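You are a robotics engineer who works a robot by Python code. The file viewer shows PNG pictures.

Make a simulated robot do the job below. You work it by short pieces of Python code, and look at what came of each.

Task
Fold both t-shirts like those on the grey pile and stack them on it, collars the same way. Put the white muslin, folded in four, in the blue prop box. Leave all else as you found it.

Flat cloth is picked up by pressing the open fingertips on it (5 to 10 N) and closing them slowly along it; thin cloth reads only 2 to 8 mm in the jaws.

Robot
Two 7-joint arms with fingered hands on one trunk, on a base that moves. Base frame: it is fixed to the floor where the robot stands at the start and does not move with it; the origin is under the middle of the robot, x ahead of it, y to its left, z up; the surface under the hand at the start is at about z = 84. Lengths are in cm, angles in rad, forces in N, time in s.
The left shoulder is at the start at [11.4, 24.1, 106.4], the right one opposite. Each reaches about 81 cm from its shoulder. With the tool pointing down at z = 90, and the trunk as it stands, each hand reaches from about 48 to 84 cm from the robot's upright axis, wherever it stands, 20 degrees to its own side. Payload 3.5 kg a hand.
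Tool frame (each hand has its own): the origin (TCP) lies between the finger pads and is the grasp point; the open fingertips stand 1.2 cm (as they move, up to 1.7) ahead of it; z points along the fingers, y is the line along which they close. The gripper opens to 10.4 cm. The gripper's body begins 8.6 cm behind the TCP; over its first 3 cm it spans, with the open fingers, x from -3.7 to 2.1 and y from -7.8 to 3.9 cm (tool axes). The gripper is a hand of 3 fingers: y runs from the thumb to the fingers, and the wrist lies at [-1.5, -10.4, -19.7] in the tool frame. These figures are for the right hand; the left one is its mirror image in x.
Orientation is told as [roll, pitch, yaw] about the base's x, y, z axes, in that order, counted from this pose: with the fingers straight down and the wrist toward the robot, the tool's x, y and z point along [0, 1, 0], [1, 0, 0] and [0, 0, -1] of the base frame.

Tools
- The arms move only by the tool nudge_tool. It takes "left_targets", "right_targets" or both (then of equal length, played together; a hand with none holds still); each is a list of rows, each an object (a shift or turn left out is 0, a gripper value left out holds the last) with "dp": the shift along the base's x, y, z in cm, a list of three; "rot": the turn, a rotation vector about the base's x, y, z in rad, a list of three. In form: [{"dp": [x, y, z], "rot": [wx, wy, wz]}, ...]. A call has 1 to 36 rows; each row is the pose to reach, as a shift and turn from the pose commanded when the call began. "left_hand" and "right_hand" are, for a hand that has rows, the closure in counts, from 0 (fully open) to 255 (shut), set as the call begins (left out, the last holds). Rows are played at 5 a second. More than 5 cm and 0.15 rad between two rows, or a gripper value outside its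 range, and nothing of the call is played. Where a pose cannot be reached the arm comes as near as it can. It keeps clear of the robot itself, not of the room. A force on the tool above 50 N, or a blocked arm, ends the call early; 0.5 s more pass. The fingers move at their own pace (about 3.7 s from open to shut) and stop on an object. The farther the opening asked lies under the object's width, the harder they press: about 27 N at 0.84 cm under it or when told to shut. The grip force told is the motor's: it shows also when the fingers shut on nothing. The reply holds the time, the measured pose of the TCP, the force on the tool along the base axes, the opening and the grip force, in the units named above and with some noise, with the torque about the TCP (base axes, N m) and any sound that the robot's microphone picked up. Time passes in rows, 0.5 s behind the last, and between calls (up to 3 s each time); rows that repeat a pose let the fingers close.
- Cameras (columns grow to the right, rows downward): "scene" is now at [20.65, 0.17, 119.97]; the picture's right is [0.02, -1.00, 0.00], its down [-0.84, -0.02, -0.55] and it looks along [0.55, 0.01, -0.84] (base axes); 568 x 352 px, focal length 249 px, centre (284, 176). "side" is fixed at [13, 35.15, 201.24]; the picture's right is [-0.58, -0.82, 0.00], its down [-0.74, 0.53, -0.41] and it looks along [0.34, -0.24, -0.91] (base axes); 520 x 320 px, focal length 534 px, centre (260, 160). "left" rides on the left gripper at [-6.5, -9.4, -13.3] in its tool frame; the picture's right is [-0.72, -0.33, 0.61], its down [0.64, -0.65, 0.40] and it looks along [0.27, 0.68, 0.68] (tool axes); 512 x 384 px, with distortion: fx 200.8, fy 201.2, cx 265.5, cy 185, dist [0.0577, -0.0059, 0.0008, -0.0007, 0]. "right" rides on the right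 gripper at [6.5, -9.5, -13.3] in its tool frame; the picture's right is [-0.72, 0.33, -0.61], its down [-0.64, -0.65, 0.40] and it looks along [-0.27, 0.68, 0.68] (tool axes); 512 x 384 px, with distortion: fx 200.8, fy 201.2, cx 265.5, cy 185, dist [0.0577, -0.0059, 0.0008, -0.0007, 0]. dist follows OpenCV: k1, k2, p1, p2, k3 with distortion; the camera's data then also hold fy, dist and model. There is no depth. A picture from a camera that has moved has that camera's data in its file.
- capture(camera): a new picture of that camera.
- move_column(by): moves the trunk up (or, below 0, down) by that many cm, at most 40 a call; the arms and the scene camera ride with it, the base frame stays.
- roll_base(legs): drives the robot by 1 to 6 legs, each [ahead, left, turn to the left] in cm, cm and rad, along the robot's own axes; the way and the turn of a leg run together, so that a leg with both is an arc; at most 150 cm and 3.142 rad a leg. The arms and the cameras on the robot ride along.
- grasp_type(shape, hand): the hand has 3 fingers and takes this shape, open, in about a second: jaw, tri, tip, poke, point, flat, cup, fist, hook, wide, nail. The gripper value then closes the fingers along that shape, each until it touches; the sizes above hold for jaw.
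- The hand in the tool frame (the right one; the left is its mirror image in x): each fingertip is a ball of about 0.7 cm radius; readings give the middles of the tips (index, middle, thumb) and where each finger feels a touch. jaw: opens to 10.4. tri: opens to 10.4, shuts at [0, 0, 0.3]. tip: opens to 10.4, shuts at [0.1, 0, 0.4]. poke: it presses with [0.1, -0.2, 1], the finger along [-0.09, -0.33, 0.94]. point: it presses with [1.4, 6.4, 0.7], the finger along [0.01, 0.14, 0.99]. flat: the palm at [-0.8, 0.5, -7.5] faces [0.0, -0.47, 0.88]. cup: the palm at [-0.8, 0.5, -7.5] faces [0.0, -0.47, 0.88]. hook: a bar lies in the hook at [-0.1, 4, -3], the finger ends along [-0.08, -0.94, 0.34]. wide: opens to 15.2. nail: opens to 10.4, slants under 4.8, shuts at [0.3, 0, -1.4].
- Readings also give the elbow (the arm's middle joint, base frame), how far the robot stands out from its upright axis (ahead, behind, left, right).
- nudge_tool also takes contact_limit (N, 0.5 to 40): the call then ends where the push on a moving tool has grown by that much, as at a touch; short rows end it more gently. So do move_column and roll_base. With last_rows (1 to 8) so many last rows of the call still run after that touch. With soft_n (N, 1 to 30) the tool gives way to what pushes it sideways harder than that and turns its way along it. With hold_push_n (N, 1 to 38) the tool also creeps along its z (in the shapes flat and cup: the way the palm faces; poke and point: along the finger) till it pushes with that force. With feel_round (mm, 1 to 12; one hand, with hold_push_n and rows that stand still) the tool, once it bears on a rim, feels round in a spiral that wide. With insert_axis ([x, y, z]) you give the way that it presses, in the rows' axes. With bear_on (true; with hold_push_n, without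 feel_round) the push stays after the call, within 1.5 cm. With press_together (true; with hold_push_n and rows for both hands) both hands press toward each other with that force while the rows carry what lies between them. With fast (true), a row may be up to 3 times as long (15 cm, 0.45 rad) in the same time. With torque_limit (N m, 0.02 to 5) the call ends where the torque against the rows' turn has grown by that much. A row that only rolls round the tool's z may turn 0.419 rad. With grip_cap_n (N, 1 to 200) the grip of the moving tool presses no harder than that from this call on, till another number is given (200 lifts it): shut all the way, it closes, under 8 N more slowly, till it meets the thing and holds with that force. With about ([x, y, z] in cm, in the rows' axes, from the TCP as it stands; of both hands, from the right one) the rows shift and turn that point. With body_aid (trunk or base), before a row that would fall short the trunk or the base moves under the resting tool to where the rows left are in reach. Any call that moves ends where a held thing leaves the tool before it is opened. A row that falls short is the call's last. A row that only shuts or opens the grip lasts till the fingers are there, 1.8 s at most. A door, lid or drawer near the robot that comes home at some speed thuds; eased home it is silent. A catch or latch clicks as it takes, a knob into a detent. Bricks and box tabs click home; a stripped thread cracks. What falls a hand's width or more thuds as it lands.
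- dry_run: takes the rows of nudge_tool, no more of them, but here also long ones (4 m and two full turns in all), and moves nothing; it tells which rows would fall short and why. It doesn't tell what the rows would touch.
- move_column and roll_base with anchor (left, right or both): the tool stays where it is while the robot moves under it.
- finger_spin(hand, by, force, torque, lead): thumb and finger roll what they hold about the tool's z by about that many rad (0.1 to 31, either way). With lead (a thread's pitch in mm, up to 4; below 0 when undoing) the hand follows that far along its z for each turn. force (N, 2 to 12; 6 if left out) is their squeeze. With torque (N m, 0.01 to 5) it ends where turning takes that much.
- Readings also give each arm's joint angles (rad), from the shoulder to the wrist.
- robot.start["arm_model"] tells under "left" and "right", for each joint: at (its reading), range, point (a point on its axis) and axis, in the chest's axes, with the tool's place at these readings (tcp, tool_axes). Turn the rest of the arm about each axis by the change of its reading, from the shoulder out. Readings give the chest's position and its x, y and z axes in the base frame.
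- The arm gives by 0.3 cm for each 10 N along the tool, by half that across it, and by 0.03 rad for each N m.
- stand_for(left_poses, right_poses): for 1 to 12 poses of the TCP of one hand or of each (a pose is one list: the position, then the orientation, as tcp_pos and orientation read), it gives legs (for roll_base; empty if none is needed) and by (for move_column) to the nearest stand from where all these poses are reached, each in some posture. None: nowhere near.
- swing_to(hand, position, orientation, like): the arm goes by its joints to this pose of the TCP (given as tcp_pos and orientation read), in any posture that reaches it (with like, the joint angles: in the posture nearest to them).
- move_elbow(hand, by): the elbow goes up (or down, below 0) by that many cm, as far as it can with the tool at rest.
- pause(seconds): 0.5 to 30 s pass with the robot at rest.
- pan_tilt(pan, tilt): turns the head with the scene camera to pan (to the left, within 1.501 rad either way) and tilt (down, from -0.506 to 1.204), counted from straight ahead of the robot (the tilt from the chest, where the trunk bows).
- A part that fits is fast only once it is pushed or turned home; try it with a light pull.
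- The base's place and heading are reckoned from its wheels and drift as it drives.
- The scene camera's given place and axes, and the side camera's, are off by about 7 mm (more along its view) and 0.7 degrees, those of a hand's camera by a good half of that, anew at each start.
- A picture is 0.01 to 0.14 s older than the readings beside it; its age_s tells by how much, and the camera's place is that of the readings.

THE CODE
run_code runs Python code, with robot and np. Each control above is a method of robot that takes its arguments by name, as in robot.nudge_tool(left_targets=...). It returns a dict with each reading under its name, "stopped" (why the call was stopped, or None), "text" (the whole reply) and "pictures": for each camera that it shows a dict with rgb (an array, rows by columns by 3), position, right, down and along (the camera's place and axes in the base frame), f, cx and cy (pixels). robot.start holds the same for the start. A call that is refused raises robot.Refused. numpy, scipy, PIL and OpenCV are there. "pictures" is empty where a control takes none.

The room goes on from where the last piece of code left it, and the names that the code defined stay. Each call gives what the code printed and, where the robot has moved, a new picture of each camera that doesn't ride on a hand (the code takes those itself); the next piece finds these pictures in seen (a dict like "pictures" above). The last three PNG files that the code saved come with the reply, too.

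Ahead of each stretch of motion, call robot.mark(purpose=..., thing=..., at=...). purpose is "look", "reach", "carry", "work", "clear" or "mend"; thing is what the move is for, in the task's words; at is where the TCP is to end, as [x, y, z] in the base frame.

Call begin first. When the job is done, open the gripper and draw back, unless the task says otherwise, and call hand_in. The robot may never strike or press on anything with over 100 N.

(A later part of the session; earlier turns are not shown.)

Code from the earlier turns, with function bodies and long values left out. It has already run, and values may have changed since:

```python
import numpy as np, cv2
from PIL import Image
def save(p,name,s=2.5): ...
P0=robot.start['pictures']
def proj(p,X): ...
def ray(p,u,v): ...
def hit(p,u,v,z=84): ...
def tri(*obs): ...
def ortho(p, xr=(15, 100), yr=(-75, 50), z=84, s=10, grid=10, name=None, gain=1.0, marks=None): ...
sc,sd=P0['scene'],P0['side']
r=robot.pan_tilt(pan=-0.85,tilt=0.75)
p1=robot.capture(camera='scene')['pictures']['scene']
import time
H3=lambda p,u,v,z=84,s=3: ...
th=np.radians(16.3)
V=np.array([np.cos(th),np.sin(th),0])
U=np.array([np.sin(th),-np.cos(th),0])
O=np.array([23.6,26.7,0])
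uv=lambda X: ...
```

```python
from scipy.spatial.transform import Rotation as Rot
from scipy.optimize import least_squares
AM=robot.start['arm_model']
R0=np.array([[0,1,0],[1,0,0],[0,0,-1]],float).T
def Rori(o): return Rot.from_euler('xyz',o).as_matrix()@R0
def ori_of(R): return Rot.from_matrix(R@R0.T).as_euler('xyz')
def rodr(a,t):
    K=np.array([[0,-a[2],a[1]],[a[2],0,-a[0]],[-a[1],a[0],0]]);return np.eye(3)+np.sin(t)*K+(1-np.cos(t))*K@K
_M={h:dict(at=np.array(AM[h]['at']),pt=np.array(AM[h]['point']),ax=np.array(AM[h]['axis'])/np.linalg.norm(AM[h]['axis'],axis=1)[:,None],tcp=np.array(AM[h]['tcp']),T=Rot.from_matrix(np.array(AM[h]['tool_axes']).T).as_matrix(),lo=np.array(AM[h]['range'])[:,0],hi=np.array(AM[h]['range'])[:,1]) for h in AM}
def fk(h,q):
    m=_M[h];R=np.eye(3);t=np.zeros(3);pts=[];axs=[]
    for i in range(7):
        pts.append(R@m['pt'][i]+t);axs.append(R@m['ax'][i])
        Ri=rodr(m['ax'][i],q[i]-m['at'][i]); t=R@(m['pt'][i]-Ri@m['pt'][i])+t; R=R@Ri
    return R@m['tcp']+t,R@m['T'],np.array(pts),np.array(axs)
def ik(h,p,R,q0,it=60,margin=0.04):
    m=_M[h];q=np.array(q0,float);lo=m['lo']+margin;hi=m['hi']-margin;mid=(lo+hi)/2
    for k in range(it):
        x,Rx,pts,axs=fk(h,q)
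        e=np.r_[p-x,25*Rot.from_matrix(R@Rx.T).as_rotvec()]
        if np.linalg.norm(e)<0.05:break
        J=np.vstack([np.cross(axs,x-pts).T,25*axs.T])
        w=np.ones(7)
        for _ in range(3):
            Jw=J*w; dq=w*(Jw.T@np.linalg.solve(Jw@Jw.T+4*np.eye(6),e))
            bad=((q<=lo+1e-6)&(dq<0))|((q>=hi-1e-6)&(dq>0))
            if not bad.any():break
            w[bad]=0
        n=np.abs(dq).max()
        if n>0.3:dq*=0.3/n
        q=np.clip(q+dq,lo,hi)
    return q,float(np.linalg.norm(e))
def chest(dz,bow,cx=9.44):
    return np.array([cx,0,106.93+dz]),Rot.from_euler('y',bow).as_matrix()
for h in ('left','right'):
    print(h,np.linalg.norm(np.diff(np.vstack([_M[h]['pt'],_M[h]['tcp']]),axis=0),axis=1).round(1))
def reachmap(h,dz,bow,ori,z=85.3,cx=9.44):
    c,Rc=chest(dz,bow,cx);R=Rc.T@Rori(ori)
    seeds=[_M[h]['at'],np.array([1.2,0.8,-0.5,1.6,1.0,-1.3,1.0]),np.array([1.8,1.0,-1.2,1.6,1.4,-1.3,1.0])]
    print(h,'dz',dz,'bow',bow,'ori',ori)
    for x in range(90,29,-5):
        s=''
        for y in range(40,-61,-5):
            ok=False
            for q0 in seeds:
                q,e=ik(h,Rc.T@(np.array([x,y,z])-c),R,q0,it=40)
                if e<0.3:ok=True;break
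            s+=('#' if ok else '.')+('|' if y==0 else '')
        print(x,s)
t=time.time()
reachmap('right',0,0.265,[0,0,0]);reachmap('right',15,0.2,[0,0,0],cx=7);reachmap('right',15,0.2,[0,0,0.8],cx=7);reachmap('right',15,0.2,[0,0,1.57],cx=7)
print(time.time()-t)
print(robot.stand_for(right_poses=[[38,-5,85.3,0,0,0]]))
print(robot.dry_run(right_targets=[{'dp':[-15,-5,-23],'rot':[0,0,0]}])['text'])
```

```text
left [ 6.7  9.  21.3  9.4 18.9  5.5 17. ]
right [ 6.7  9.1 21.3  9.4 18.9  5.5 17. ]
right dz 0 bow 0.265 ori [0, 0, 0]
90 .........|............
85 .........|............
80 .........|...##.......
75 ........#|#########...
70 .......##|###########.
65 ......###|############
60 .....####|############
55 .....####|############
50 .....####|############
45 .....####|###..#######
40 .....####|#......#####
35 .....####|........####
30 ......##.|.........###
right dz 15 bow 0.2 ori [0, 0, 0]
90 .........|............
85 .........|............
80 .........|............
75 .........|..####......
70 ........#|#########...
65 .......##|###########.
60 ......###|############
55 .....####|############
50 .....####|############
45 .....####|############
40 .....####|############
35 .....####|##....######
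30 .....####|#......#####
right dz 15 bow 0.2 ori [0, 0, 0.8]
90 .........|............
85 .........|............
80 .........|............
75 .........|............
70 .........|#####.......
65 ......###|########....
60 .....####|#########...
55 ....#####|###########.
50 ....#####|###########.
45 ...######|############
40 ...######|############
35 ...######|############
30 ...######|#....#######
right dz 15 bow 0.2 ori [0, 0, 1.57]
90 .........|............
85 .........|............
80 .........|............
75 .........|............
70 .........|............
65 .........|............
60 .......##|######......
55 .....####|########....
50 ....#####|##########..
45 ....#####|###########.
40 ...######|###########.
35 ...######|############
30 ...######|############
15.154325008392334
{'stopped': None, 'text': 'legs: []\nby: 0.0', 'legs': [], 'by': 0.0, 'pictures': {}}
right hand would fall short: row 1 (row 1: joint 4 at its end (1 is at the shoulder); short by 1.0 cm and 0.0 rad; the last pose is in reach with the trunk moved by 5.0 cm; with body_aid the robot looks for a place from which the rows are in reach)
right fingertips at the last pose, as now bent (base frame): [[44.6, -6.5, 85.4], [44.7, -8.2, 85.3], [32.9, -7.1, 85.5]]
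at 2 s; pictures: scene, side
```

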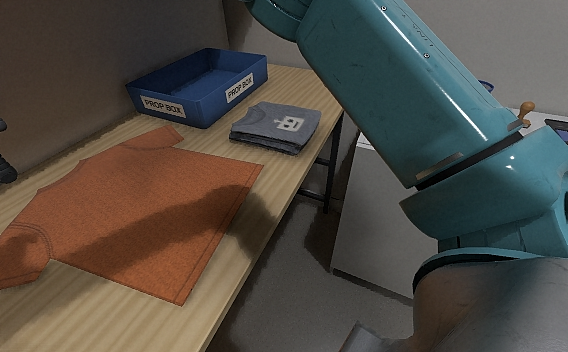

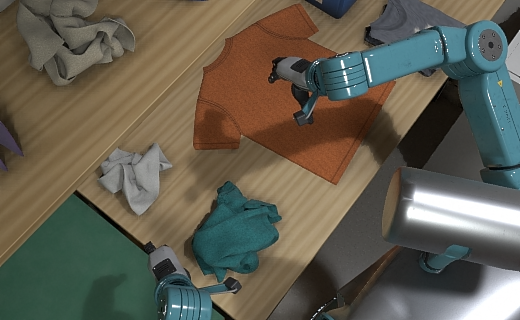

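```python
def W(u,v,z=85.3): return O+u*U+v*V+np.array([0,0,z])
def TF(X): X=np.asarray(X,float); return np.array([(X-O)@U,(X-O)@V,X[2]])
o,d=ray(p1,1070/3,440/3); t_=np.linalg.norm(np.array([39.3,-67])-o[:2])/np.linalg.norm(d[:2]); print('cabinet top',o+t_*d)
def reach(h,ur,vr,hd,dz,bow,u,v,z,yaw,cx=9.44,tilt=(0,0)):
    Rb=Rot.from_euler('z',hd).as_matrix()
    p=Rb.T@np.array([v-vr,-(u-ur),z]); R=Rb.T@Rori([tilt[0],tilt[1],yaw])
    c,Rc=chest(dz,bow,cx)
    best=None
    for q0 in [_M[h]['at'],np.array([1.2,0.8,-0.5,1.6,1.0,-1.3,1.0]),np.array([1.8,1.0,-1.2,1.6,1.4,-1.3,1.0])]:
        q,e=ik(h,Rc.T@(p-c),Rc.T@R,q0)
        if best is None or e<best[1]-0.05:best=(q,e)
    return best
for ur,vr,dz,bow,cx in [(50,-29,0,.265,9.44),(50,-26,8,.22,8),(50,-24,15,.15,6)]:
    print(ur,vr,dz)
    for h,u,v in [('right',38.5,7.5),('right',51.5,9.3),('left',25.5,35.5),('left',55,39.6),('left',68,11.5),('left',55,9.8),('right',71.5,43),('right',42,39),('left',41,48),('right',55,50)]:
        sg=1 if h=='right' else -1
        print(' ',h,u,v,[round(reach(h,ur,vr,0,dz,bow,u,v,85.3,sg*y,cx)[1],1) for y in (0,.4,.8,1.2,1.57)])
Lp=[list(W(*a[:2]))+[0,0,th+a[2]] for a in [(25.5,35.5,-.4),(55,39.6,-.4),(68,11.5,-1.1),(55,9.8,-1.1)]]
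Rp=[list(W(*a[:2]))+[0,0,th+a[2]] for a in [(38.5,7.5,1.1),(51.5,9.3,1.1),(71.5,43,.2),(42,39,.4)]]
print(robot.stand_for(left_poses=Lp,right_poses=Rp)['text'])
```

```text
cabinet top [ 42.33765425 -65.89224498  77.90384849]
50 -29 0
  right 38.5 7.5 [0.0, 0.0, 0.0, 0.0, 0.0]
  right 51.5 9.3 [0.0, 0.0, 0.0, 0.0, 0.0]
  left 25.5 35.5 [0.0, 0.0, 0.0, 0.0, 0.0]
  left 55 39.6 [0.0, 0.0, 0.0, 0.0, 2.8]
  left 68 11.5 [0.4, 0.0, 0.0, 0.0, 0.0]
  left 55 9.8 [0.0, 0.0, 0.0, 0.0, 0.0]
  right 71.5 43 [0.0, 0.0, 0.0, 0.4, 3.5]
  right 42 39 [0.0, 0.0, 0.0, 0.1, 3.1]
  left 41 48 [0.0, 0.0, 1.2, 4.1, 7.2]
  right 55 50 [1.2, 1.7, 3.6, 6.3, 8.6]
50 -26 8
  right 38.5 7.5 [0.0, 0.0, 0.0, 0.0, 0.0]
  right 51.5 9.3 [0.0, 0.0, 0.0, 0.0, 0.0]
  left 25.5 35.5 [0.0, 0.0, 0.0, 0.0, 0.0]
  left 55 39.6 [0.0, 0.0, 0.0, 0.0, 2.2]
  left 68 11.5 [0.2, 0.0, 0.0, 0.0, 0.0]
  left 55 9.8 [0.0, 0.0, 0.0, 0.0, 0.0]
  right 71.5 43 [0.0, 0.0, 0.0, 0.0, 2.8]
  right 42 39 [0.0, 0.0, 0.0, 0.0, 2.6]
  left 41 48 [0.0, 0.0, 0.6, 3.6, 6.6]
  right 55 50 [0.6, 0.9, 3.1, 5.4, 8.2]
50 -24 15
  right 38.5 7.5 [0.0, 0.0, 0.0, 0.0, 0.0]
  right 51.5 9.3 [0.0, 0.0, 0.0, 0.0, 0.0]
  left 25.5 35.5 [0.0, 0.0, 0.0, 0.0, 0.0]
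  left 55 39.6 [0.0, 0.0, 0.0, 0.4, 3.5]
  left 68 11.5 [0.0, 0.0, 0.0, 0.0, 0.0]
  left 55 9.8 [0.0, 0.0, 0.0, 0.0, 0.0]
  right 71.5 43 [0.0, 0.0, 0.0, 0.9, 3.9]
  right 42 39 [0.0, 0.0, 0.0, 0.8, 3.9]
  left 41 48 [0.0, 0.0, 2.2, 4.9, 7.7]
  right 55 50 [2.3, 2.7, 4.5, 7.1, 9.9]
legs: None
by: None
at 2 s; pictures: scene, side
```

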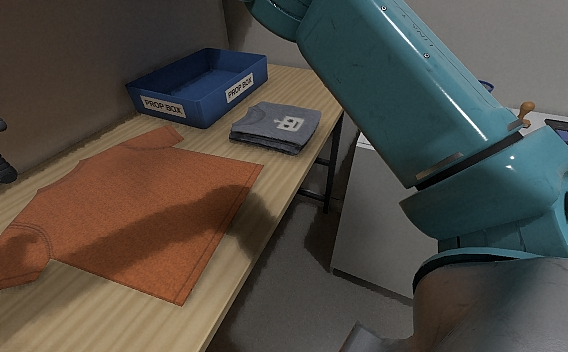

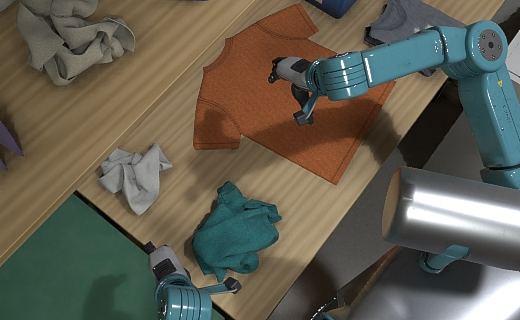

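```python
def sf(L=None,R=None):
    k={}
    if L:k['left_poses']=[[float(x) for x in p] for p in L]
    if R:k['right_poses']=[[float(x) for x in p] for p in R]
    r=robot.stand_for(**k)
    if r['legs'] is None: return None
    x,y,hd=-.24,-.28,-.004
    s=str(r['legs'])
    for a,l,t in r['legs']:
        x+=a*np.cos(hd+t/2)-l*np.sin(hd+t/2);y+=a*np.sin(hd+t/2)+l*np.cos(hd+t/2);hd+=t
    return s,TF([x,y,0]).round(1),round(hd-th,2),r['by']
print('Lfold',sf(Lp[:2],Rp[:2]))
print('Rfold',sf(Lp[2:],Rp[2:]))
print('L hand',sf(Lp,None))
print('R hand',sf(None,Rp))
for i in range(4):print(i,sf([Lp[i]],None),sf(None,[Rp[i]]))
```

```text
Lfold ('[[7.5, -15.0, 0.0], [0.0, 0.0, -0.262]]', array([ 35.7, -27.5,   0. ]), np.float64(-0.55), 0.0)
Rfold ('[[7.5, -30.0, 0.0], [0.0, 0.0, 0.524]]', array([ 50.1, -31.8,   0. ]), np.float64(0.24), -10.0)
L hand ('[[7.5, -15.0, 0.0], [0.0, 0.0, -0.262]]', array([ 35.7, -27.5,   0. ]), np.float64(-0.55), 0.0)
R hand ('[[15.0, -15.0, 0.0], [0.0, 0.0, 0.524]]', array([ 37.9, -20.3,   0. ]), np.float64(0.24), 20.0)
0 ('[]', array([ 19.2, -30.5,   0. ]), np.float64(-0.29), 0.0) ('[]', array([ 19.2, -30.5,   0. ]), np.float64(-0.29), 0.0)
1 ('[[15.0, -22.5, 0.0]]', array([ 45. , -22.5,   0. ]), np.float64(-0.29), 0.0) ('[]', array([ 19.2, -30.5,   0. ]), np.float64(-0.29), 0.0)
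2 ('[[7.5, -15.0, 0.0]]', array([ 35.7, -27.5,   0. ]), np.float64(-0.29), 0.0) ('[[15.0, -22.5, 0.0], [0.0, 0.0, 0.262]]', array([ 45. , -22.5,   0. ]), np.float64(-0.03), 0.0)
3 ('[[7.5, 0.0, 0.0]]', array([ 21.3, -23.3,   0. ]), np.float64(-0.29), 0.0) ('[[0.0, 0.0, 0.262]]', array([ 19.2, -30.5,   0. ]), np.float64(-0.03), -10.0)
at 2 s; pictures: scene, side
```

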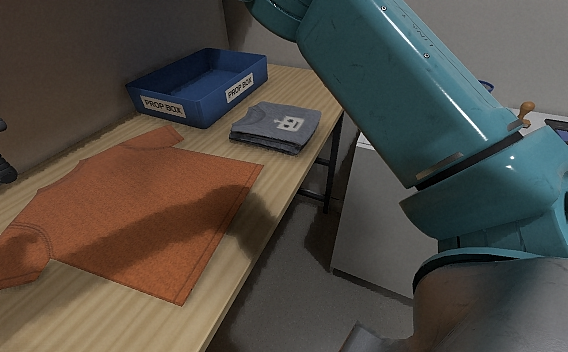

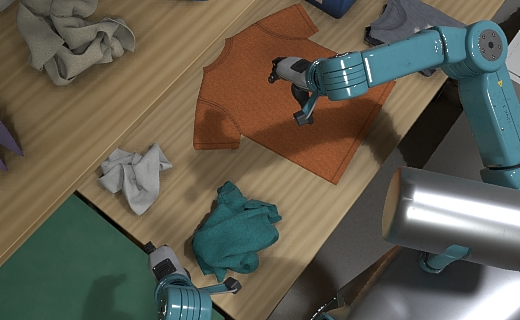

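```python
from scipy.interpolate import PchipInterpolator, CubicSpline
from scipy.spatial.transform import Slerp, RotationSpline
S={k:v for k,v in robot.start.items() if k not in('pictures','arm_model')}
def upd(r):
    for k,v in r.items():
        if k not in('pictures',): S[k]=v
    return r
def cur(h): return np.array(S[h+'_tcp_pos'],float),Rori(S[h+'_orientation'])
def RT(yaw,lean=0,leandir=0):
    # tool pose in table frame: yaw about z; then fingers leaned by `lean` toward table direction leandir (0=+v, pi/2=-u, -pi/2=+u)
    a=th+leandir; ax=np.array([np.sin(a),-np.cos(a),0])
    return Rot.from_rotvec(ax*lean).as_matrix()@Rori([0,0,th+yaw])
def PT(u,v,z,yaw=0,lean=0,leandir=0): return (W(u,v,z),RT(yaw,lean,leandir))
def dense(start,wps,n=400):
    P=np.array([start[0]]+[w[0] for w in wps]);Rs=Rot.from_matrix([start[1]]+[w[1] for w in wps])
    return P,Rs
def mkrows(paths,step=3.5,rstep=0.12,hold=0,minrows=1,starts=None,ease=True,maxrows=36):
    # paths: {hand:[(p,R),...]} equal counts of waypoints; smooth, shared timing
    D={h:dense((starts or {}).get(h,cur(h)),w) for h,w in paths.items()}
    seg=None
    for h,(P,Rs) in D.items():
        s=np.maximum(np.linalg.norm(np.diff(P,axis=0),axis=1)/step,(Rs[1:]*Rs[:-1].inv()).magnitude()/rstep)
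        seg=s if seg is None else np.maximum(seg,s)
    seg=np.maximum(seg,0.05);T=np.r_[0,np.cumsum(seg)]
    n=max(minrows,int(np.ceil(T[-1]*(1.2 if ease else 1))))
    while True:
        x=np.arange(1,n+1)/n
        if ease: x=0.6*x+0.4*(3*x*x-2*x**3)
        tt=np.clip(x*T[-1],0,T[-1]);rows={};ok=True
        for h,(P,Rs) in D.items():
            pp=PchipInterpolator(T,P)(tt);rr=Slerp(T,Rs)(tt)
            allp=np.vstack([P[0],pp]);allr=Rot.concatenate([Rs[0],rr])
            if np.linalg.norm(np.diff(allp,axis=0),axis=1).max()>4.8 or (allr[1:]*allr[:-1].inv()).magnitude().max()>0.145: ok=False
            rv=(rr*Rs[0].inv()).as_rotvec()
            rows[h]=[{'dp':[round(float(a),3) for a in p-P[0]],'rot':[round(float(a),4) for a in r]} for p,r in zip(pp,rv)]
            rows[h]+= [rows[h][-1]]*hold
        if ok:break
        n+=1
    if n+hold>maxrows: raise ValueError('too many rows %d'%(n+hold))
    return rows
def short(txt):
    return '\n'.join(l for l in txt.split('\n') if 'fingertips at the last' not in l)
def dry(L=None,R=None,**k):
    rows=mkrows({h:w for h,w in(('left',L),('right',R)) if w},**k)
    r=robot.dry_run(**{h+'_targets':v for h,v in rows.items()}); print(len(list(rows.values())[0]),'rows:',short(r['text']));return r
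def drylong(L=None,R=None):
    k={}
    for h,w in(('left',L),('right',R)):
        if w:
            p0,R0_=cur(h)
            k[h+'_targets']=[{'dp':[float(a) for a in p-p0],'rot':[float(a) for a in Rot.from_matrix(Rm@R0_.T).as_rotvec()]} for p,Rm in w]
    r=robot.dry_run(**k);print(short(r['text']));return r
def rep():
    for h in('left','right'):
        p,R=cur(h);o=ori_of(R)
        print(h,'uvz',TF(p).round(1),'rpy',np.round([o[0],o[1],o[2]-th],2),'F',S[h+'_force'],'w',S[h+'_gripper_width'],'gF',S[h+'_gripper_force'],'q',np.round(S[h+'_joint angles'],2),'elb',TF(S[h+'_elbow']).round(0))
    print('t',S['time_s'],'stopped',S.get('stopped'))
    known=('time_s','left_tcp','left_ori','left_force','left_wrist','left_gripper','left_shape','left_fingertips','left_joint','left_elbow','right_tcp','right_ori','right_force','right_wrist','right_gripper','right_shape','right_fingertips','right_joint','right_elbow','trunk travel','robot x','stands out','chest','head pan')
    for l in S['text'].split('\n'):
        if not l.startswith(known):print('  >',l)
def go(L=None,R=None,lh=None,rh=None,step=3.5,rstep=0.12,hold=0,minrows=1,ease=True,quiet=False,**k):
    rows=mkrows({h:w for h,w in(('left',L),('right',R)) if w},step=step,rstep=rstep,hold=hold,minrows=minrows,ease=ease)
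    a={h+'_targets':v for h,v in rows.items()}
    if lh is not None:a['left_hand']=int(lh)
    if rh is not None:a['right_hand']=int(rh)
    r=upd(robot.nudge_tool(**a,**k))
    if not quiet:rep()
    return r
def asif(stand):
    # map table poses as if the robot stood at stand=(u,v,heading rel. table)
    x,y,hd=S['robot x, y, heading']
    Rz=Rot.from_euler('z',hd-(th+stand[2])).as_matrix();c=W(stand[0],stand[1],0)
    return lambda w:[(Rz@(p-c)+np.array([x,y,0]),Rz@R) for p,R in w]
for st in [(50,-28,0.0)]:
    f=asif(st);print(st)
    drylong(f([PT(25.5,35.5,92,-.4),PT(25.5,35.5,85.3,-.4),PT(40,37.5,96,-.4),PT(55,39.6,86,-.4)]),f([PT(38.5,7.5,92,1.1),PT(38.5,7.5,85.3,1.1),PT(45,8.4,91,1.1),PT(51.5,9.3,86,1.1)]))
    drylong(f([PT(68,11.5,92,-1.1),PT(68,11.5,85.3,-1.1),PT(61,10.5,91,-1.1),PT(55,9.8,86,-1.1)]),f([PT(71.5,43,97,.2),PT(71.5,43,85.3,.2),PT(57,41,96,.3),PT(42,39,86,.4)]))
```

```text
(50, -28, 0.0)
every row is in reach
left hand would fall short: row 1, 2, 3, 4 (row 1: joint 4 at its end (1 is at the shoulder); short by 49.5 cm and 1.012 rad; another posture of the arm reaches the last pose; with body_aid the robot looks for a place from which the rows are in reach)
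at 2 s; pictures: scene, side
```

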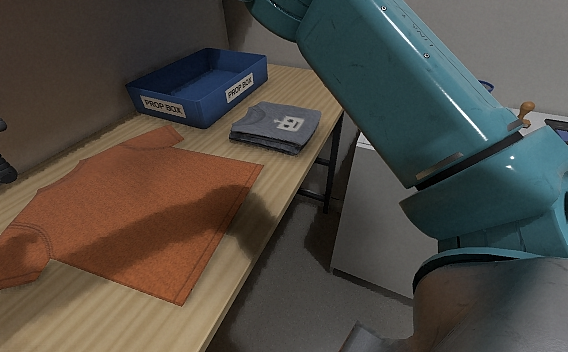

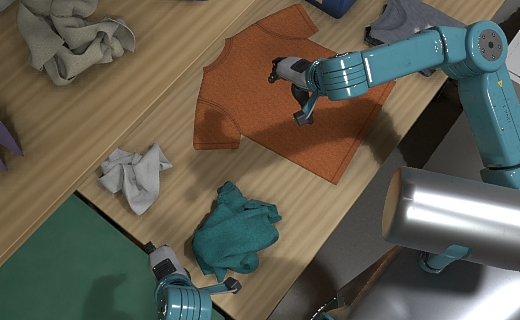

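```python
for st in [(50,-28,0.0),(51,-27,0.08)]:
    f=asif(st);print(st)
    drylong(f([PT(25.5,35.5,85.3,-.4),PT(55,39.6,86,-.4),PT(50,30,98,-.8),PT(68,11.5,92,-1.1),PT(68,11.5,85.3,-1.1),PT(61,10.5,91,-1.1),PT(55,9.8,86,-1.1),PT(42,48,90,0),PT(42,48,85.3,0)]),
            f([PT(38.5,7.5,85.3,1.1),PT(51.5,9.3,86,1.1),PT(80,20,99,.6),PT(71.5,43,97,.2),PT(71.5,43,85.3,.2),PT(57,41,96,.3),PT(42,39,86,.4),PT(56,49,90,0),PT(56,49,85.3,0)]))
```

```text
(50, -28, 0.0)
every row is in reach
(51, -27, 0.08)
right hand would fall short: row 1, 2, 3 (row 1: the arm would meet the robot's body; short by 0.4 cm and 0.017 rad; another posture of the arm reaches the last pose; with body_aid the robot looks for a place from which the rows are in reach)
at 2 s; pictures: scene, side
```

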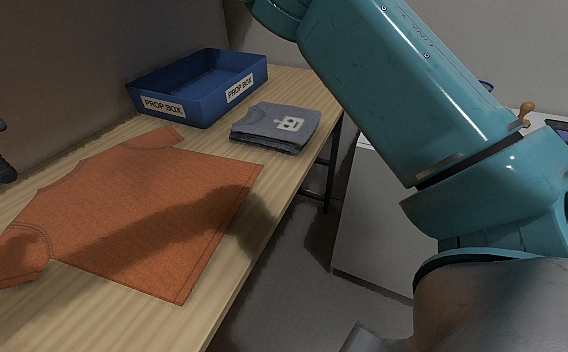

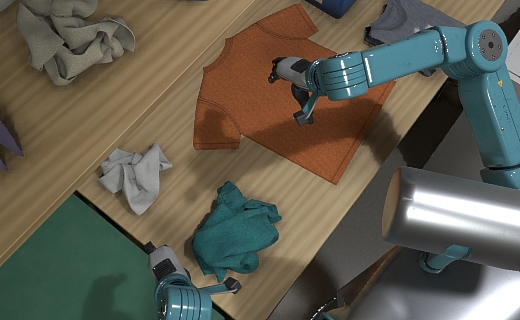

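```python
def leg_to(u,v,hd):
    x,y,h0=S['robot x, y, heading'];c=W(u,v,0);t=th+hd-h0
    d=Rot.from_euler('z',-(h0+t/2)).apply([c[0]-x,c[1]-y,0])/np.sinc(t/2/np.pi)
    return [round(float(d[0]),2),round(float(d[1]),2),round(float(t),4)]
def where():
    x,y,h0=S['robot x, y, heading'];print('robot u,v,hd',TF([x,y,0]).round(1)[:2],round(h0-th,3),'chest',S['chest position'],S['chest axes'][0],'out',S['stands out'])
def cap(c): return robot.capture(camera=c)['pictures'][c]
def top(p,ur=(-5,100),vr=(-5,62),z=84,s=12,grid=5,name=None,gain=1.25,marks=None,lines=None):
    H=int((vr[1]-vr[0])*s);Wd=int((ur[1]-ur[0])*s)
    vs=vr[1]-(np.arange(H)+.5)/s; us=ur[0]+(np.arange(Wd)+.5)/s
    X=O+us[None,:,None]*U+vs[:,None,None]*V+np.array([0,0,z])
    uv_=np.nan_to_num(proj(p,X),nan=-10).astype(np.float32)
    im=cv2.remap(p['rgb'],uv_[...,0]-.5,uv_[...,1]-.5,cv2.INTER_CUBIC)
    im=np.clip(im*float(gain),0,255).astype(np.uint8).copy()
    px=lambda u,v:(int(round((u-ur[0])*s)),int(round((vr[1]-v)*s)))
    if grid:
        ov=im.copy()
        gu=range(int(np.ceil(ur[0]/grid))*grid,int(ur[1])+1,grid);gv=range(int(np.ceil(vr[0]/grid))*grid,int(vr[1])+1,grid)
        for u in gu:cv2.line(ov,px(u,vr[0]),px(u,vr[1]),(255,255,255),1)
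        for v in gv:cv2.line(ov,px(ur[0],v),px(ur[1],v),(255,255,255),1)
        im=cv2.addWeighted(im,.82,ov,.18,0)
        for u in gu:cv2.putText(im,str(u),(px(u,0)[0]+2,12),0,.42,(255,255,0),1)
        for v in gv:cv2.putText(im,str(v),(2,px(0,v)[1]-2),0,.42,(255,255,0),1)
    for m in (marks or []):cv2.circle(im,px(m[0],m[1]),4,(255,0,255),1)
    for l in (lines or []):cv2.polylines(im,[np.array([px(*a[:2]) for a in l])],False,(0,255,0),1)
    if name: Image.fromarray(im).save(name)
    return im
robot.mark(purpose='reach',thing='orange t-shirt',at=[float(a) for a in W(38.5,7.5)])
lg=leg_to(50,-28,0);print(lg)
upd(robot.roll_base(legs=[lg]));rep();where()
upd(robot.pan_tilt(pan=0.0,tilt=0.8))
p2=cap('scene');d2=cap('side')
top(p2,name='a.png');top(d2,name='b.png')
```

```text
[6.88, -30.23, 0.2885]
left uvz [14.3 11.7 99.8] rpy [0.   0.   0.01] F [0.2, -0.6, -1.0] w 10.37 gF 0.0 q [ 0.62  1.29  0.43  2.44  1.49 -1.85  0.76] elb [ -4. -11. 101.]
right uvz [ 51.9  26.3 108.7] rpy [0.   0.   0.01] F [-0.3, 0.6, 0.6] w 10.35 gF 0.0 q [ 2.33  0.29 -1.43  1.64  1.43 -1.68  1.33] elb [ 80.  10. 121.]
t 3.9 stopped None
robot u,v,hd [ 49.5 -27.4] 0.008 chest [20.35, -26.3, 106.93] [0.9249, 0.2752, -0.2624] out [61.0, 24.0, 61.0, 36.0]
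at 5 s; pictures: scene, side, a.png, b.png
```

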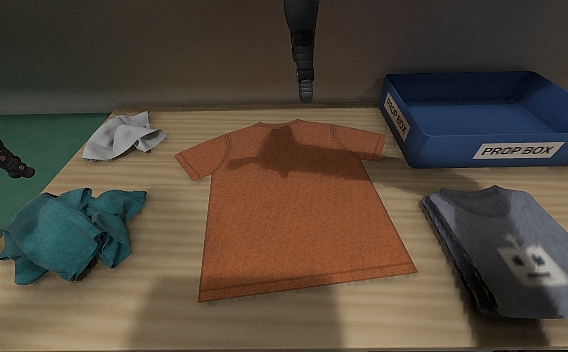

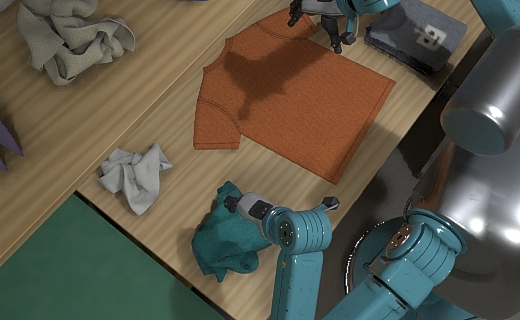

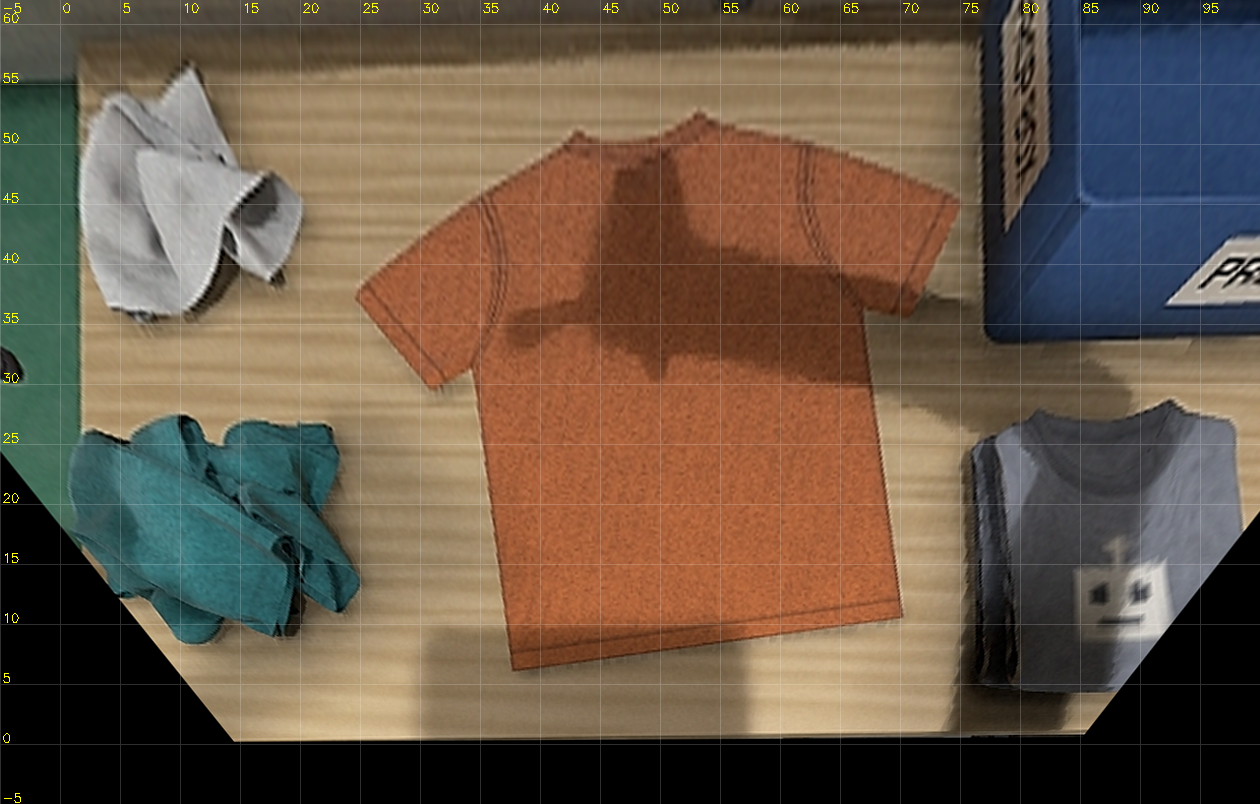

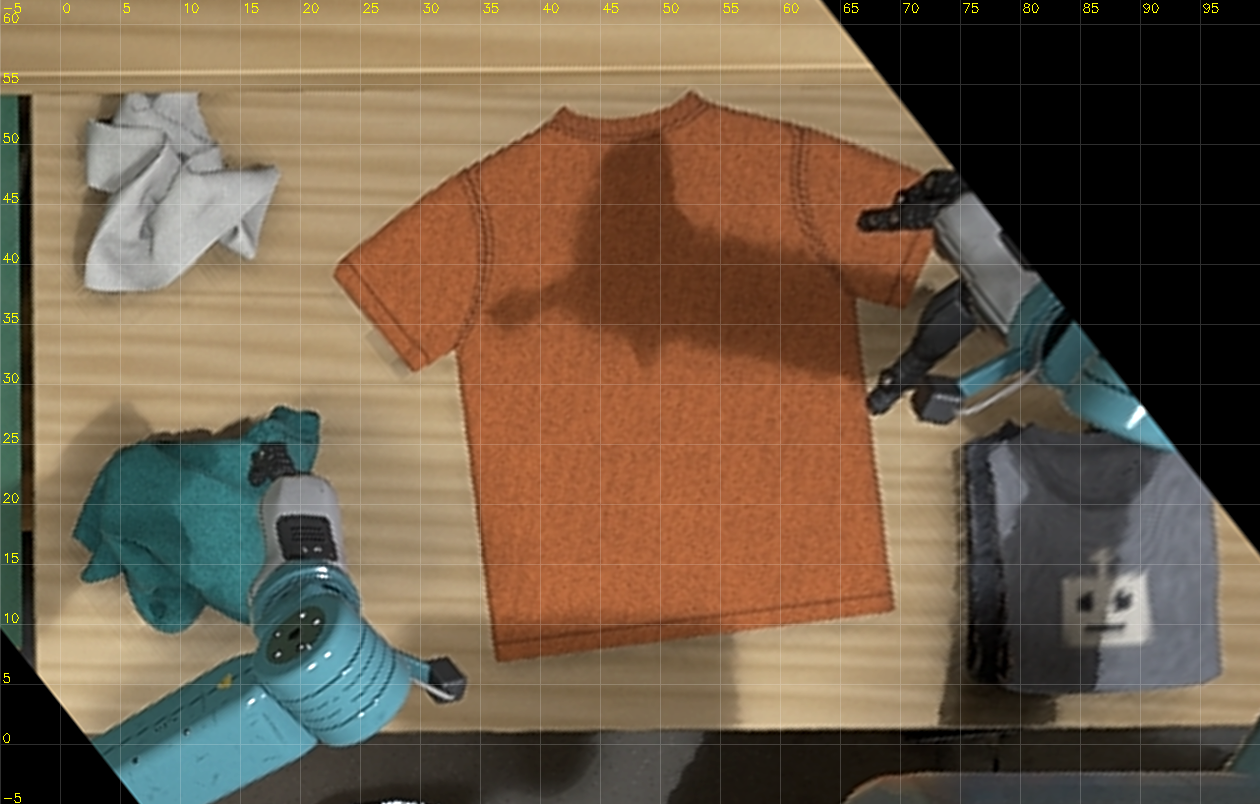

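```python
l2=cap('left');r2=cap('right');S2=dict(S)
top(l2,ur=(-5,80),name='a.png');top(r2,ur=(-5,80),name='b.png')
def tips(h,st=None):
    st=st or S
    p=np.array(st[h+'_tcp_pos']);R=Rori(st[h+'_orientation']);return p+np.array(st[h+'_fingertips'])@R.T
def cropm(p,X,half=25,s=8):
    c=proj(p,X);m=np.nanmean(c,0);x0,y0=int(m[0]-half),int(m[1]-half)
    im=cv2.copyMakeBorder(p['rgb'],200,200,200,200,cv2.BORDER_CONSTANT)[y0+200:y0+200+2*half,x0+200:x0+200+2*half]
    im=cv2.resize(np.clip(im*1.6,0,255).astype(np.uint8),None,fx=s,fy=s,interpolation=cv2.INTER_CUBIC)
    for a,Xi in zip(c,X):
        rad=0.7*p['f']/((Xi-p['position'])@p['along'])
        cv2.circle(im,(int((a[0]-x0)*s),int((a[1]-y0)*s)),int(rad*s),(0,255,0),1)
    return im
tr,tl=tips('right'),tips('left')
ims=[cropm(p2,tr[:2]),cropm(p2,tl[:2]) if proj(p2,tl[:2])[0,0]>-100 else np.zeros((400,400,3),np.uint8),cropm(d2,tr[:2]),cropm(d2,tr[2:]),cropm(r2,tr[:2]),cropm(r2,tr[2:]),cropm(l2,tl[:2]),cropm(l2,tl[2:])]
Image.fromarray(np.vstack([np.hstack(ims[:4]),np.hstack(ims[4:])])).save('c.png')
```

```text
at 5 s; pictures: a.png, b.png, c.png
```

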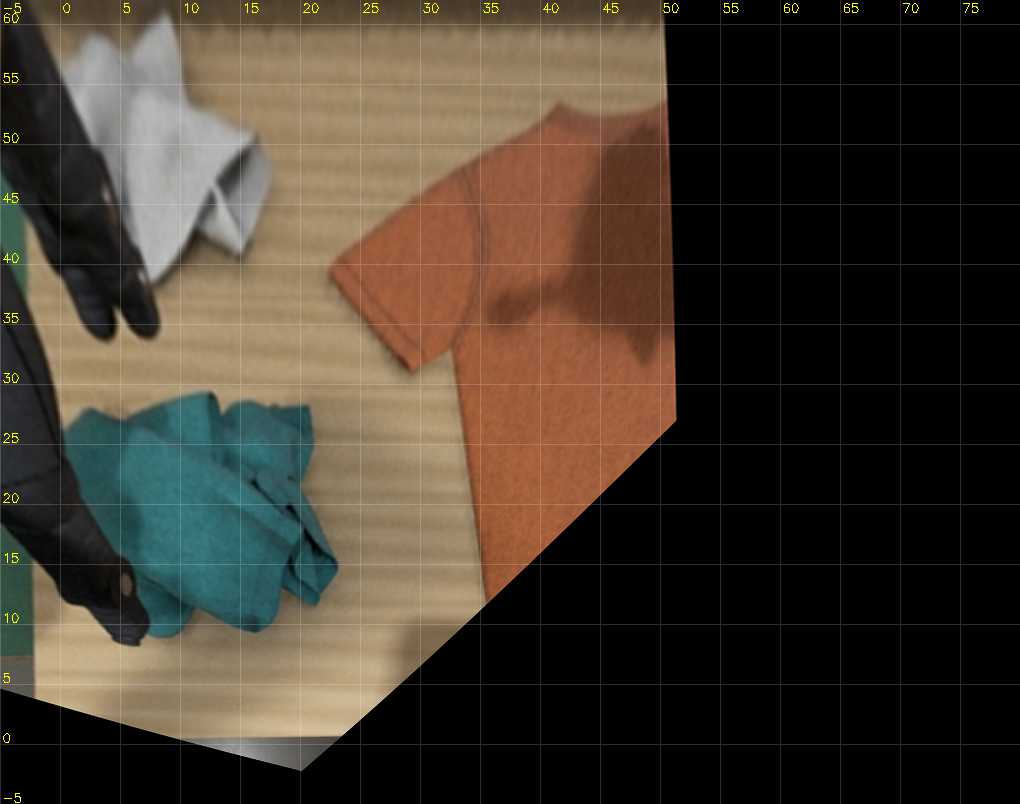

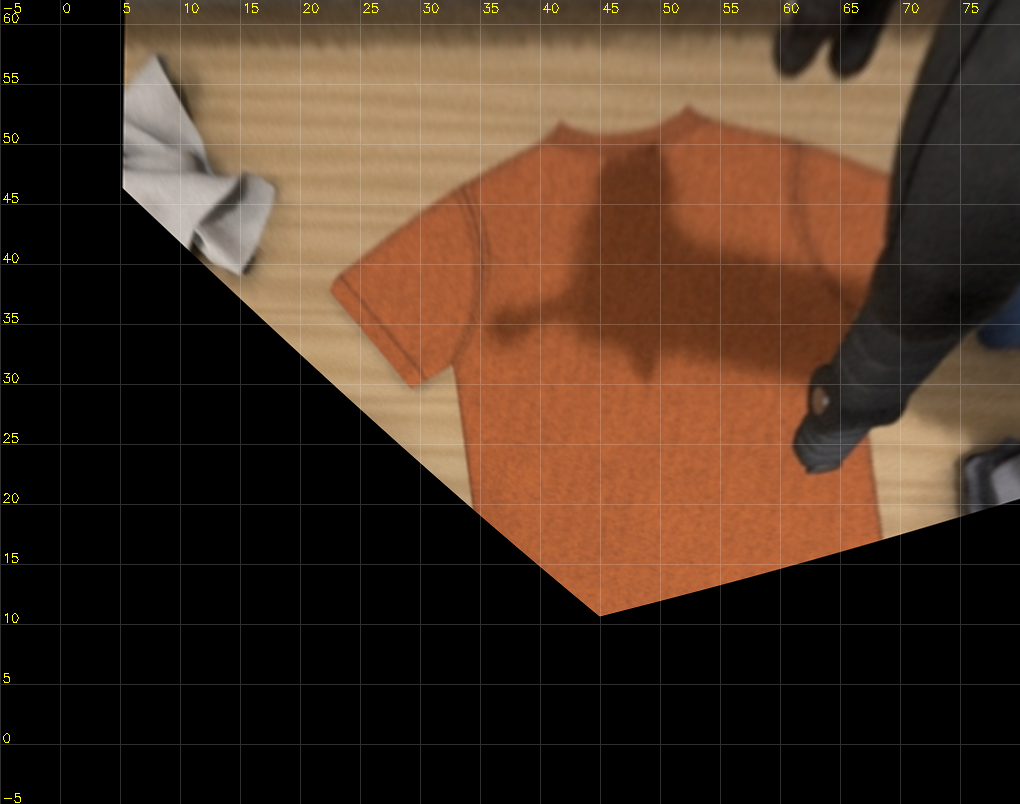

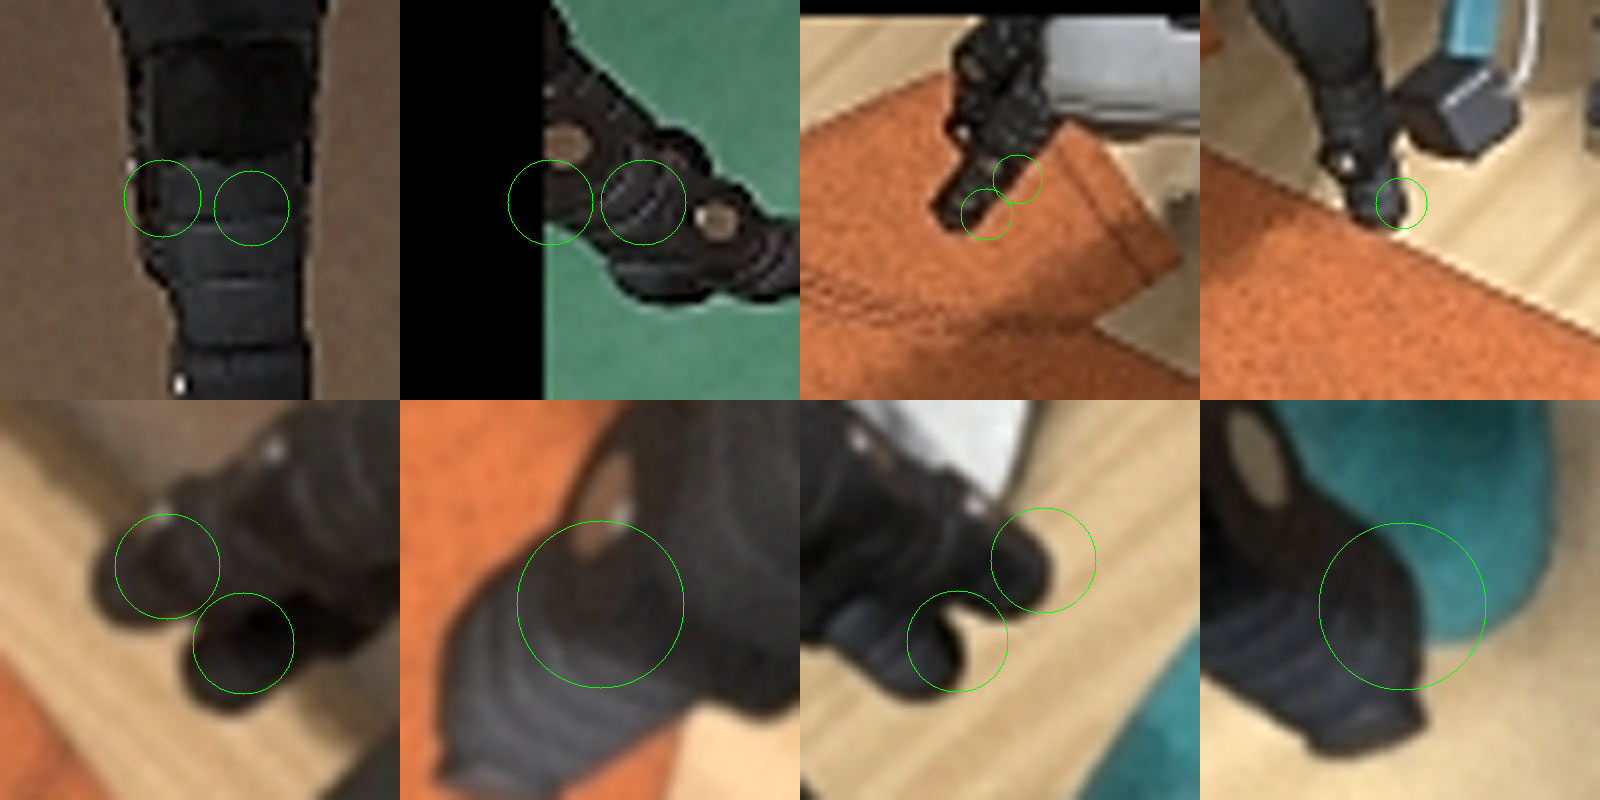

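```python
def fromtop(p,x,y,u0=-5,v1=62,s=12,z=84): return proj(p,W(u0+x/s,v1-y/s,z))
names=['hemL','hemR','armpitL','slLb','slLt','colL','colR','slRt','slRb','armpitR']
OBS=[]
def addtop(cam,p,old,d):
    for n,a in d.items():OBS.append((cam,p,old,n,fromtop(p,*a)))
def addpx(cam,p,old,s,d):
    for n,a in d.items():OBS.append((cam,p,old,n,np.array(a)/s))
addtop('scene',p2,0,dict(hemL=(512,671),hemR=(903,616),armpitL=(473,370),slLb=(434,390),slLt=(355,296),colL=(577,130),colR=(699,112),slRt=(961,203),slRb=(909,317),armpitR=(864,310)))
addtop('side',d2,1,dict(hemL=(496,661),hemR=(894,608),armpitL=(456,351),slLb=(415,372),slLt=(333,273),colL=(564,106),colR=(692,91),slRb=(905,307),armpitR=(856,297)))
addtop('left',l2,0,dict(armpitL=(452,351),slLb=(411,372),slLt=(328,272),colL=(560,102)))
addtop('right',r2,0,dict(armpitL=(453,367),slLb=(412,388),slLt=(330,290),colL=(560,121),colR=(689,105)))
addpx('scene',sc,1,3,dict(hemL=(993,604),armpitL=(819,312),slLt=(669,281),colL=(862,145),colR=(969,119),slRt=(1236,126),slRb=(1250,195),hemR=(1455,422),slLb=(779,336),armpitR=(1203,197)))
addpx('side',sd,1,3,dict(slRt=(900,11)))
addpx('scene',p1,1,3,dict(hemL=(547,919),hemR=(792,494),armpitL=(152,776),slLb=(108,842),colL=(112,570),colR=(237,481),slRt=(508,375),slRb=(553,417),armpitR=(515,440)))
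addpx('left',P0['left'],1,2.5,dict(armpitL=(1008,84),slLb=(1006,124),slLt=(843,204)))
addpx('right',P0['right'],1,2.5,dict(armpitL=(436,504),slLb=(378,507),slLt=(329,375),colL=(590,377),colR=(668,415),hemR=(775,913)))
TIP=[('right',r2,0,tr[0],proj(r2,tr[0])+np.array([-29,17])/8,2.5),('right',r2,0,tr[1],proj(r2,tr[1])+np.array([-15,24])/8,2.5),
     ('left',l2,0,tl[0],proj(l2,tl[0])+np.array([-38,10])/8,2.5),('left',l2,0,tl[1],proj(l2,tl[1])+np.array([-39,14])/8,2.5),
     ('side',d2,1,tr[0],proj(d2,tr[0])+np.array([-28,-4])/8,1),('side',d2,1,tr[2],proj(d2,tr[2])+np.array([-26,2])/8,1)]
def corr(p,e,b=None):
    q=dict(p);Rm=np.array([p['right'],p['down'],p['along']]).T
    pos=np.asarray(p['position'])+Rm@e[:3];Rm=Rm@Rot.from_rotvec(e[3:]).as_matrix()
    if b is not None:
        Rz=Rot.from_euler('z',b[2]).as_matrix();pos=Rz@pos+np.array([b[0],b[1],0]);Rm=Rz@Rm
    q['position']=pos;q['right'],q['down'],q['along']=Rm.T;return q
cams=['scene','side','left','right']
sig={'scene':[.5,.5,.9,.012,.012,.012],'side':[.5,.5,.9,.012,.012,.012],'left':[.3,.3,.5,.007,.007,.007],'right':[.3,.3,.5,.007,.007,.007]}
def bundle(zp=(84.2,1.0)):
    def res(x):
        E={c:x[6*i:6*i+6] for i,c in enumerate(cams)};b=x[24:27];z=x[27];X=x[28:].reshape(-1,2);r=[]
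        for c in cams:r+=list(E[c]/sig[c])
        r+=list(b/[.7,.7,.01]);r.append((z-zp[0])/zp[1])
        for c,p,old,n,a in OBS:r+=list((proj(corr(p,E[c],b if old else None),np.r_[X[names.index(n)],z])-a)/.7)
        for c,p,old,Xt,a,s_ in TIP:r+=list((proj(corr(p,E[c],b if old else None),Xt)-a)/s_)
        return np.array(r)
    X0=[hit(p2,*[o[4] for o in OBS if o[3]==n][0])[:2] for n in names]
    s=least_squares(res,np.r_[np.zeros(27),84.2,np.ravel(X0)]);x=s.x
    C=np.sqrt(np.diag(np.linalg.inv(s.jac.T@s.jac)))
    E={c:x[6*i:6*i+6] for i,c in enumerate(cams)}
    print('rms',np.sqrt(np.mean(s.fun[28:]**2)),'z',x[27],C[27],'base',x[24:27].round(3))
    for c in cams:print(c,E[c].round(3))
    PTS={n:TF(np.r_[x[28+2*i:30+2*i],x[27]])[:2] for i,n in enumerate(names)}
    print({n:a.round(1).tolist() for n,a in PTS.items()},C[28:32].round(2))
    return E,x[24:27],PTS
E,BOFF,PTS=bundle()
def cap(c):
    p=robot.capture(camera=c)['pictures'][c];return corr(p,E[c],BOFF if c=='side' else None)
```

```text
rms 0.39723912012280543 z 84.38751571098449 0.3163269509873419 base [ 0.119 -0.417  0.002]
scene [-0.18  -0.394 -0.839  0.002 -0.013  0.013]
side [ 0.237 -0.198 -0.06  -0.005  0.003 -0.002]
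left [ 0.302 -0.093 -0.254  0.001  0.009  0.001]
right [ 0.227 -0.172  0.448  0.002  0.004 -0.001]
{'hemL': [36.6, 6.1], 'hemR': [69.5, 10.5], 'armpitL': [33.1, 31.9], 'slLb': [29.8, 30.1], 'slLt': [23.0, 38.3], 'colL': [42.0, 52.1], 'colR': [52.5, 53.4], 'slRt': [74.4, 44.9], 'slRb': [70.1, 35.6], 'armpitR': [66.3, 36.3]} [0.15 0.12 0.18 0.17]
at 5 s; pictures: none, as the robot has not moved
```

```python
c0=(PTS['hemL']+PTS['hemR'])/2;cc=(PTS['colL']+PTS['colR'])/2
av=(cc-c0)/np.linalg.norm(cc-c0);bv=np.array([av[1],-av[0]]);sh=np.arctan2(-av[0],av[1])
def SP(b,a,z,yaw=0,lean=0,ld=0):
    p=c0+b*bv+a*av;return PT(p[0],p[1],z,yaw+sh,lean,ld+sh)
def SB(uv_): d=np.asarray(uv_)[:2]-c0;return np.array([d@bv,d@av])
print(sh,{n:SB(a).round(1).tolist() for n,a in PTS.items()})
cuff=0.72*SB(PTS['slLt'])+0.28*SB(PTS['slLb']);cd=SB(PTS['slLt'])-SB(PTS['slLb']);cd/=np.linalg.norm(cd);cn=np.array([cd[1],-cd[0]])
gL=cuff+3.0*cn;yL=np.arctan2(-cn[0],cn[1]);print(cuff,cn,gL,yL)
gR=np.array([-13.7,2.0]);yR=1.4
for yR in (1.5,1.3):
  drylong([PT(18,26,99,-.4),SP(*gL,90,yL),SP(*gL,85.9,yL),SP(-9,gL[1],96,yL),SP(3,gL[1],87,yL),SP(3,gL[1],87,yL,.4,np.pi/2)],
        [PT(48,18,100,.8),SP(*gR,90,yR),SP(*gR,85.9,yR),SP(-9,2,90,yR),SP(-4,2,87,yR),SP(-4,2,87,yR,.4,np.pi/2)])
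```

```text
0.12932129516542887 {'hemL': [-16.6, -0.0], 'hemR': [16.6, 0.0], 'armpitL': [-16.7, 26.0], 'slLb': [-20.2, 24.6], 'slLt': [-25.9, 33.6], 'colL': [-5.3, 44.8], 'colR': [5.3, 44.8], 'slRt': [25.9, 33.5], 'slRb': [20.5, 24.8], 'armpitR': [16.8, 26.1]}
[-24.31800894  31.04729359] [0.84438754 0.53573284] [-21.78484631  32.65449211] -1.005420924182131
every row is in reach
every row is in reach
at 5 s; pictures: scene, side
```

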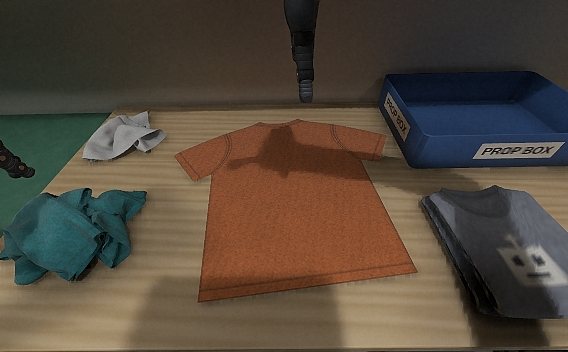

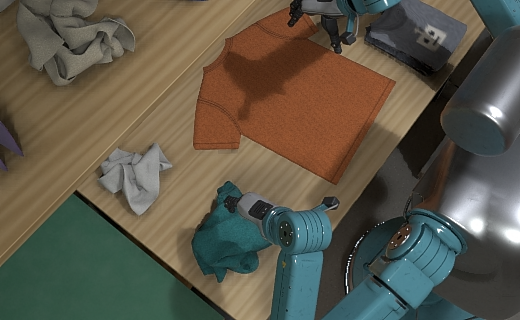

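```python
yR=1.5
robot.mark(purpose='reach',thing='orange t-shirt, left sleeve and hem corner',at=[float(a) for a in SP(*gL,85.9)[0]])
go([PT(20,27,98,-.45),SP(gL[0]-.5,gL[1]-1,92,yL),SP(*gL,87.6,yL)],[PT(47,17,101,.85),SP(gR[0]+.5,gR[1]+.5,92,yR),SP(*gR,87.6,yR)],lh=168,rh=168)
print(S['left_fingertips'],S['right_fingertips'])
def hv(h,name=None,s=2,zt=84.4,half=None):
    p=cap(h);im=cv2.resize(np.clip(p['rgb']*1.2,0,255).astype(np.uint8),None,fx=s,fy=s,interpolation=cv2.INTER_CUBIC)
    if zt:
        T=tips(h);T[:,2]=zt
        for a in proj(p,T):
            if np.isfinite(a).all():cv2.circle(im,(int(a[0]*s),int(a[1]*s)),5,(0,255,0),1)
    if name:Image.fromarray(im).save(name)
    return im
Image.fromarray(np.hstack([hv('left',s=1.6),hv('right',s=1.6)])).save('a.png')
for h in('left','right'):print([SB(TF(t)).round(1).tolist()+[round(t[2],2)] for t in tips(h)])
```

```text
left uvz [27.2 37.9 87.6] rpy [ 0.    0.   -0.88] F [0.6, -0.5, 0.3] w 3.49 gF 0.0 q [-0.94  2.44  0.96  1.33  2.3  -0.72 -0.6 ] elb [  8.   7. 114.]
right uvz [39.2  8.4 87.6] rpy [0.   0.   1.63] F [-0.1, -0.6, 0.0] w 3.59 gF 0.1 q [ 1.77  0.2  -1.48  2.    1.42 -1.03  0.2 ] elb [ 77.  14. 105.]
t 9.5 stopped None
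  > left joints allow a turn about the tool's z of: [0.524, -0.349]
  > right joints allow a turn about the tool's z of: [2.269, -2.094]
[[-0.57, 2.52, 0.4], [1.18, 2.49, 0.43], [-0.04, -2.63, 0.27]] [[0.56, 2.42, 0.44], [-1.11, 2.48, 0.4], [0.0, -2.57, 0.34]]
[[-19.4, 33.5, np.float64(87.19)], [-20.3, 35.0, np.float64(87.16)], [-24.0, 31.2, np.float64(87.32)]]
[[-16.2, 1.5, np.float64(87.19)], [-16.1, 3.2, np.float64(87.23)], [-11.1, 1.7, np.float64(87.3)]]
at 9 s; pictures: scene, side, a.png
```

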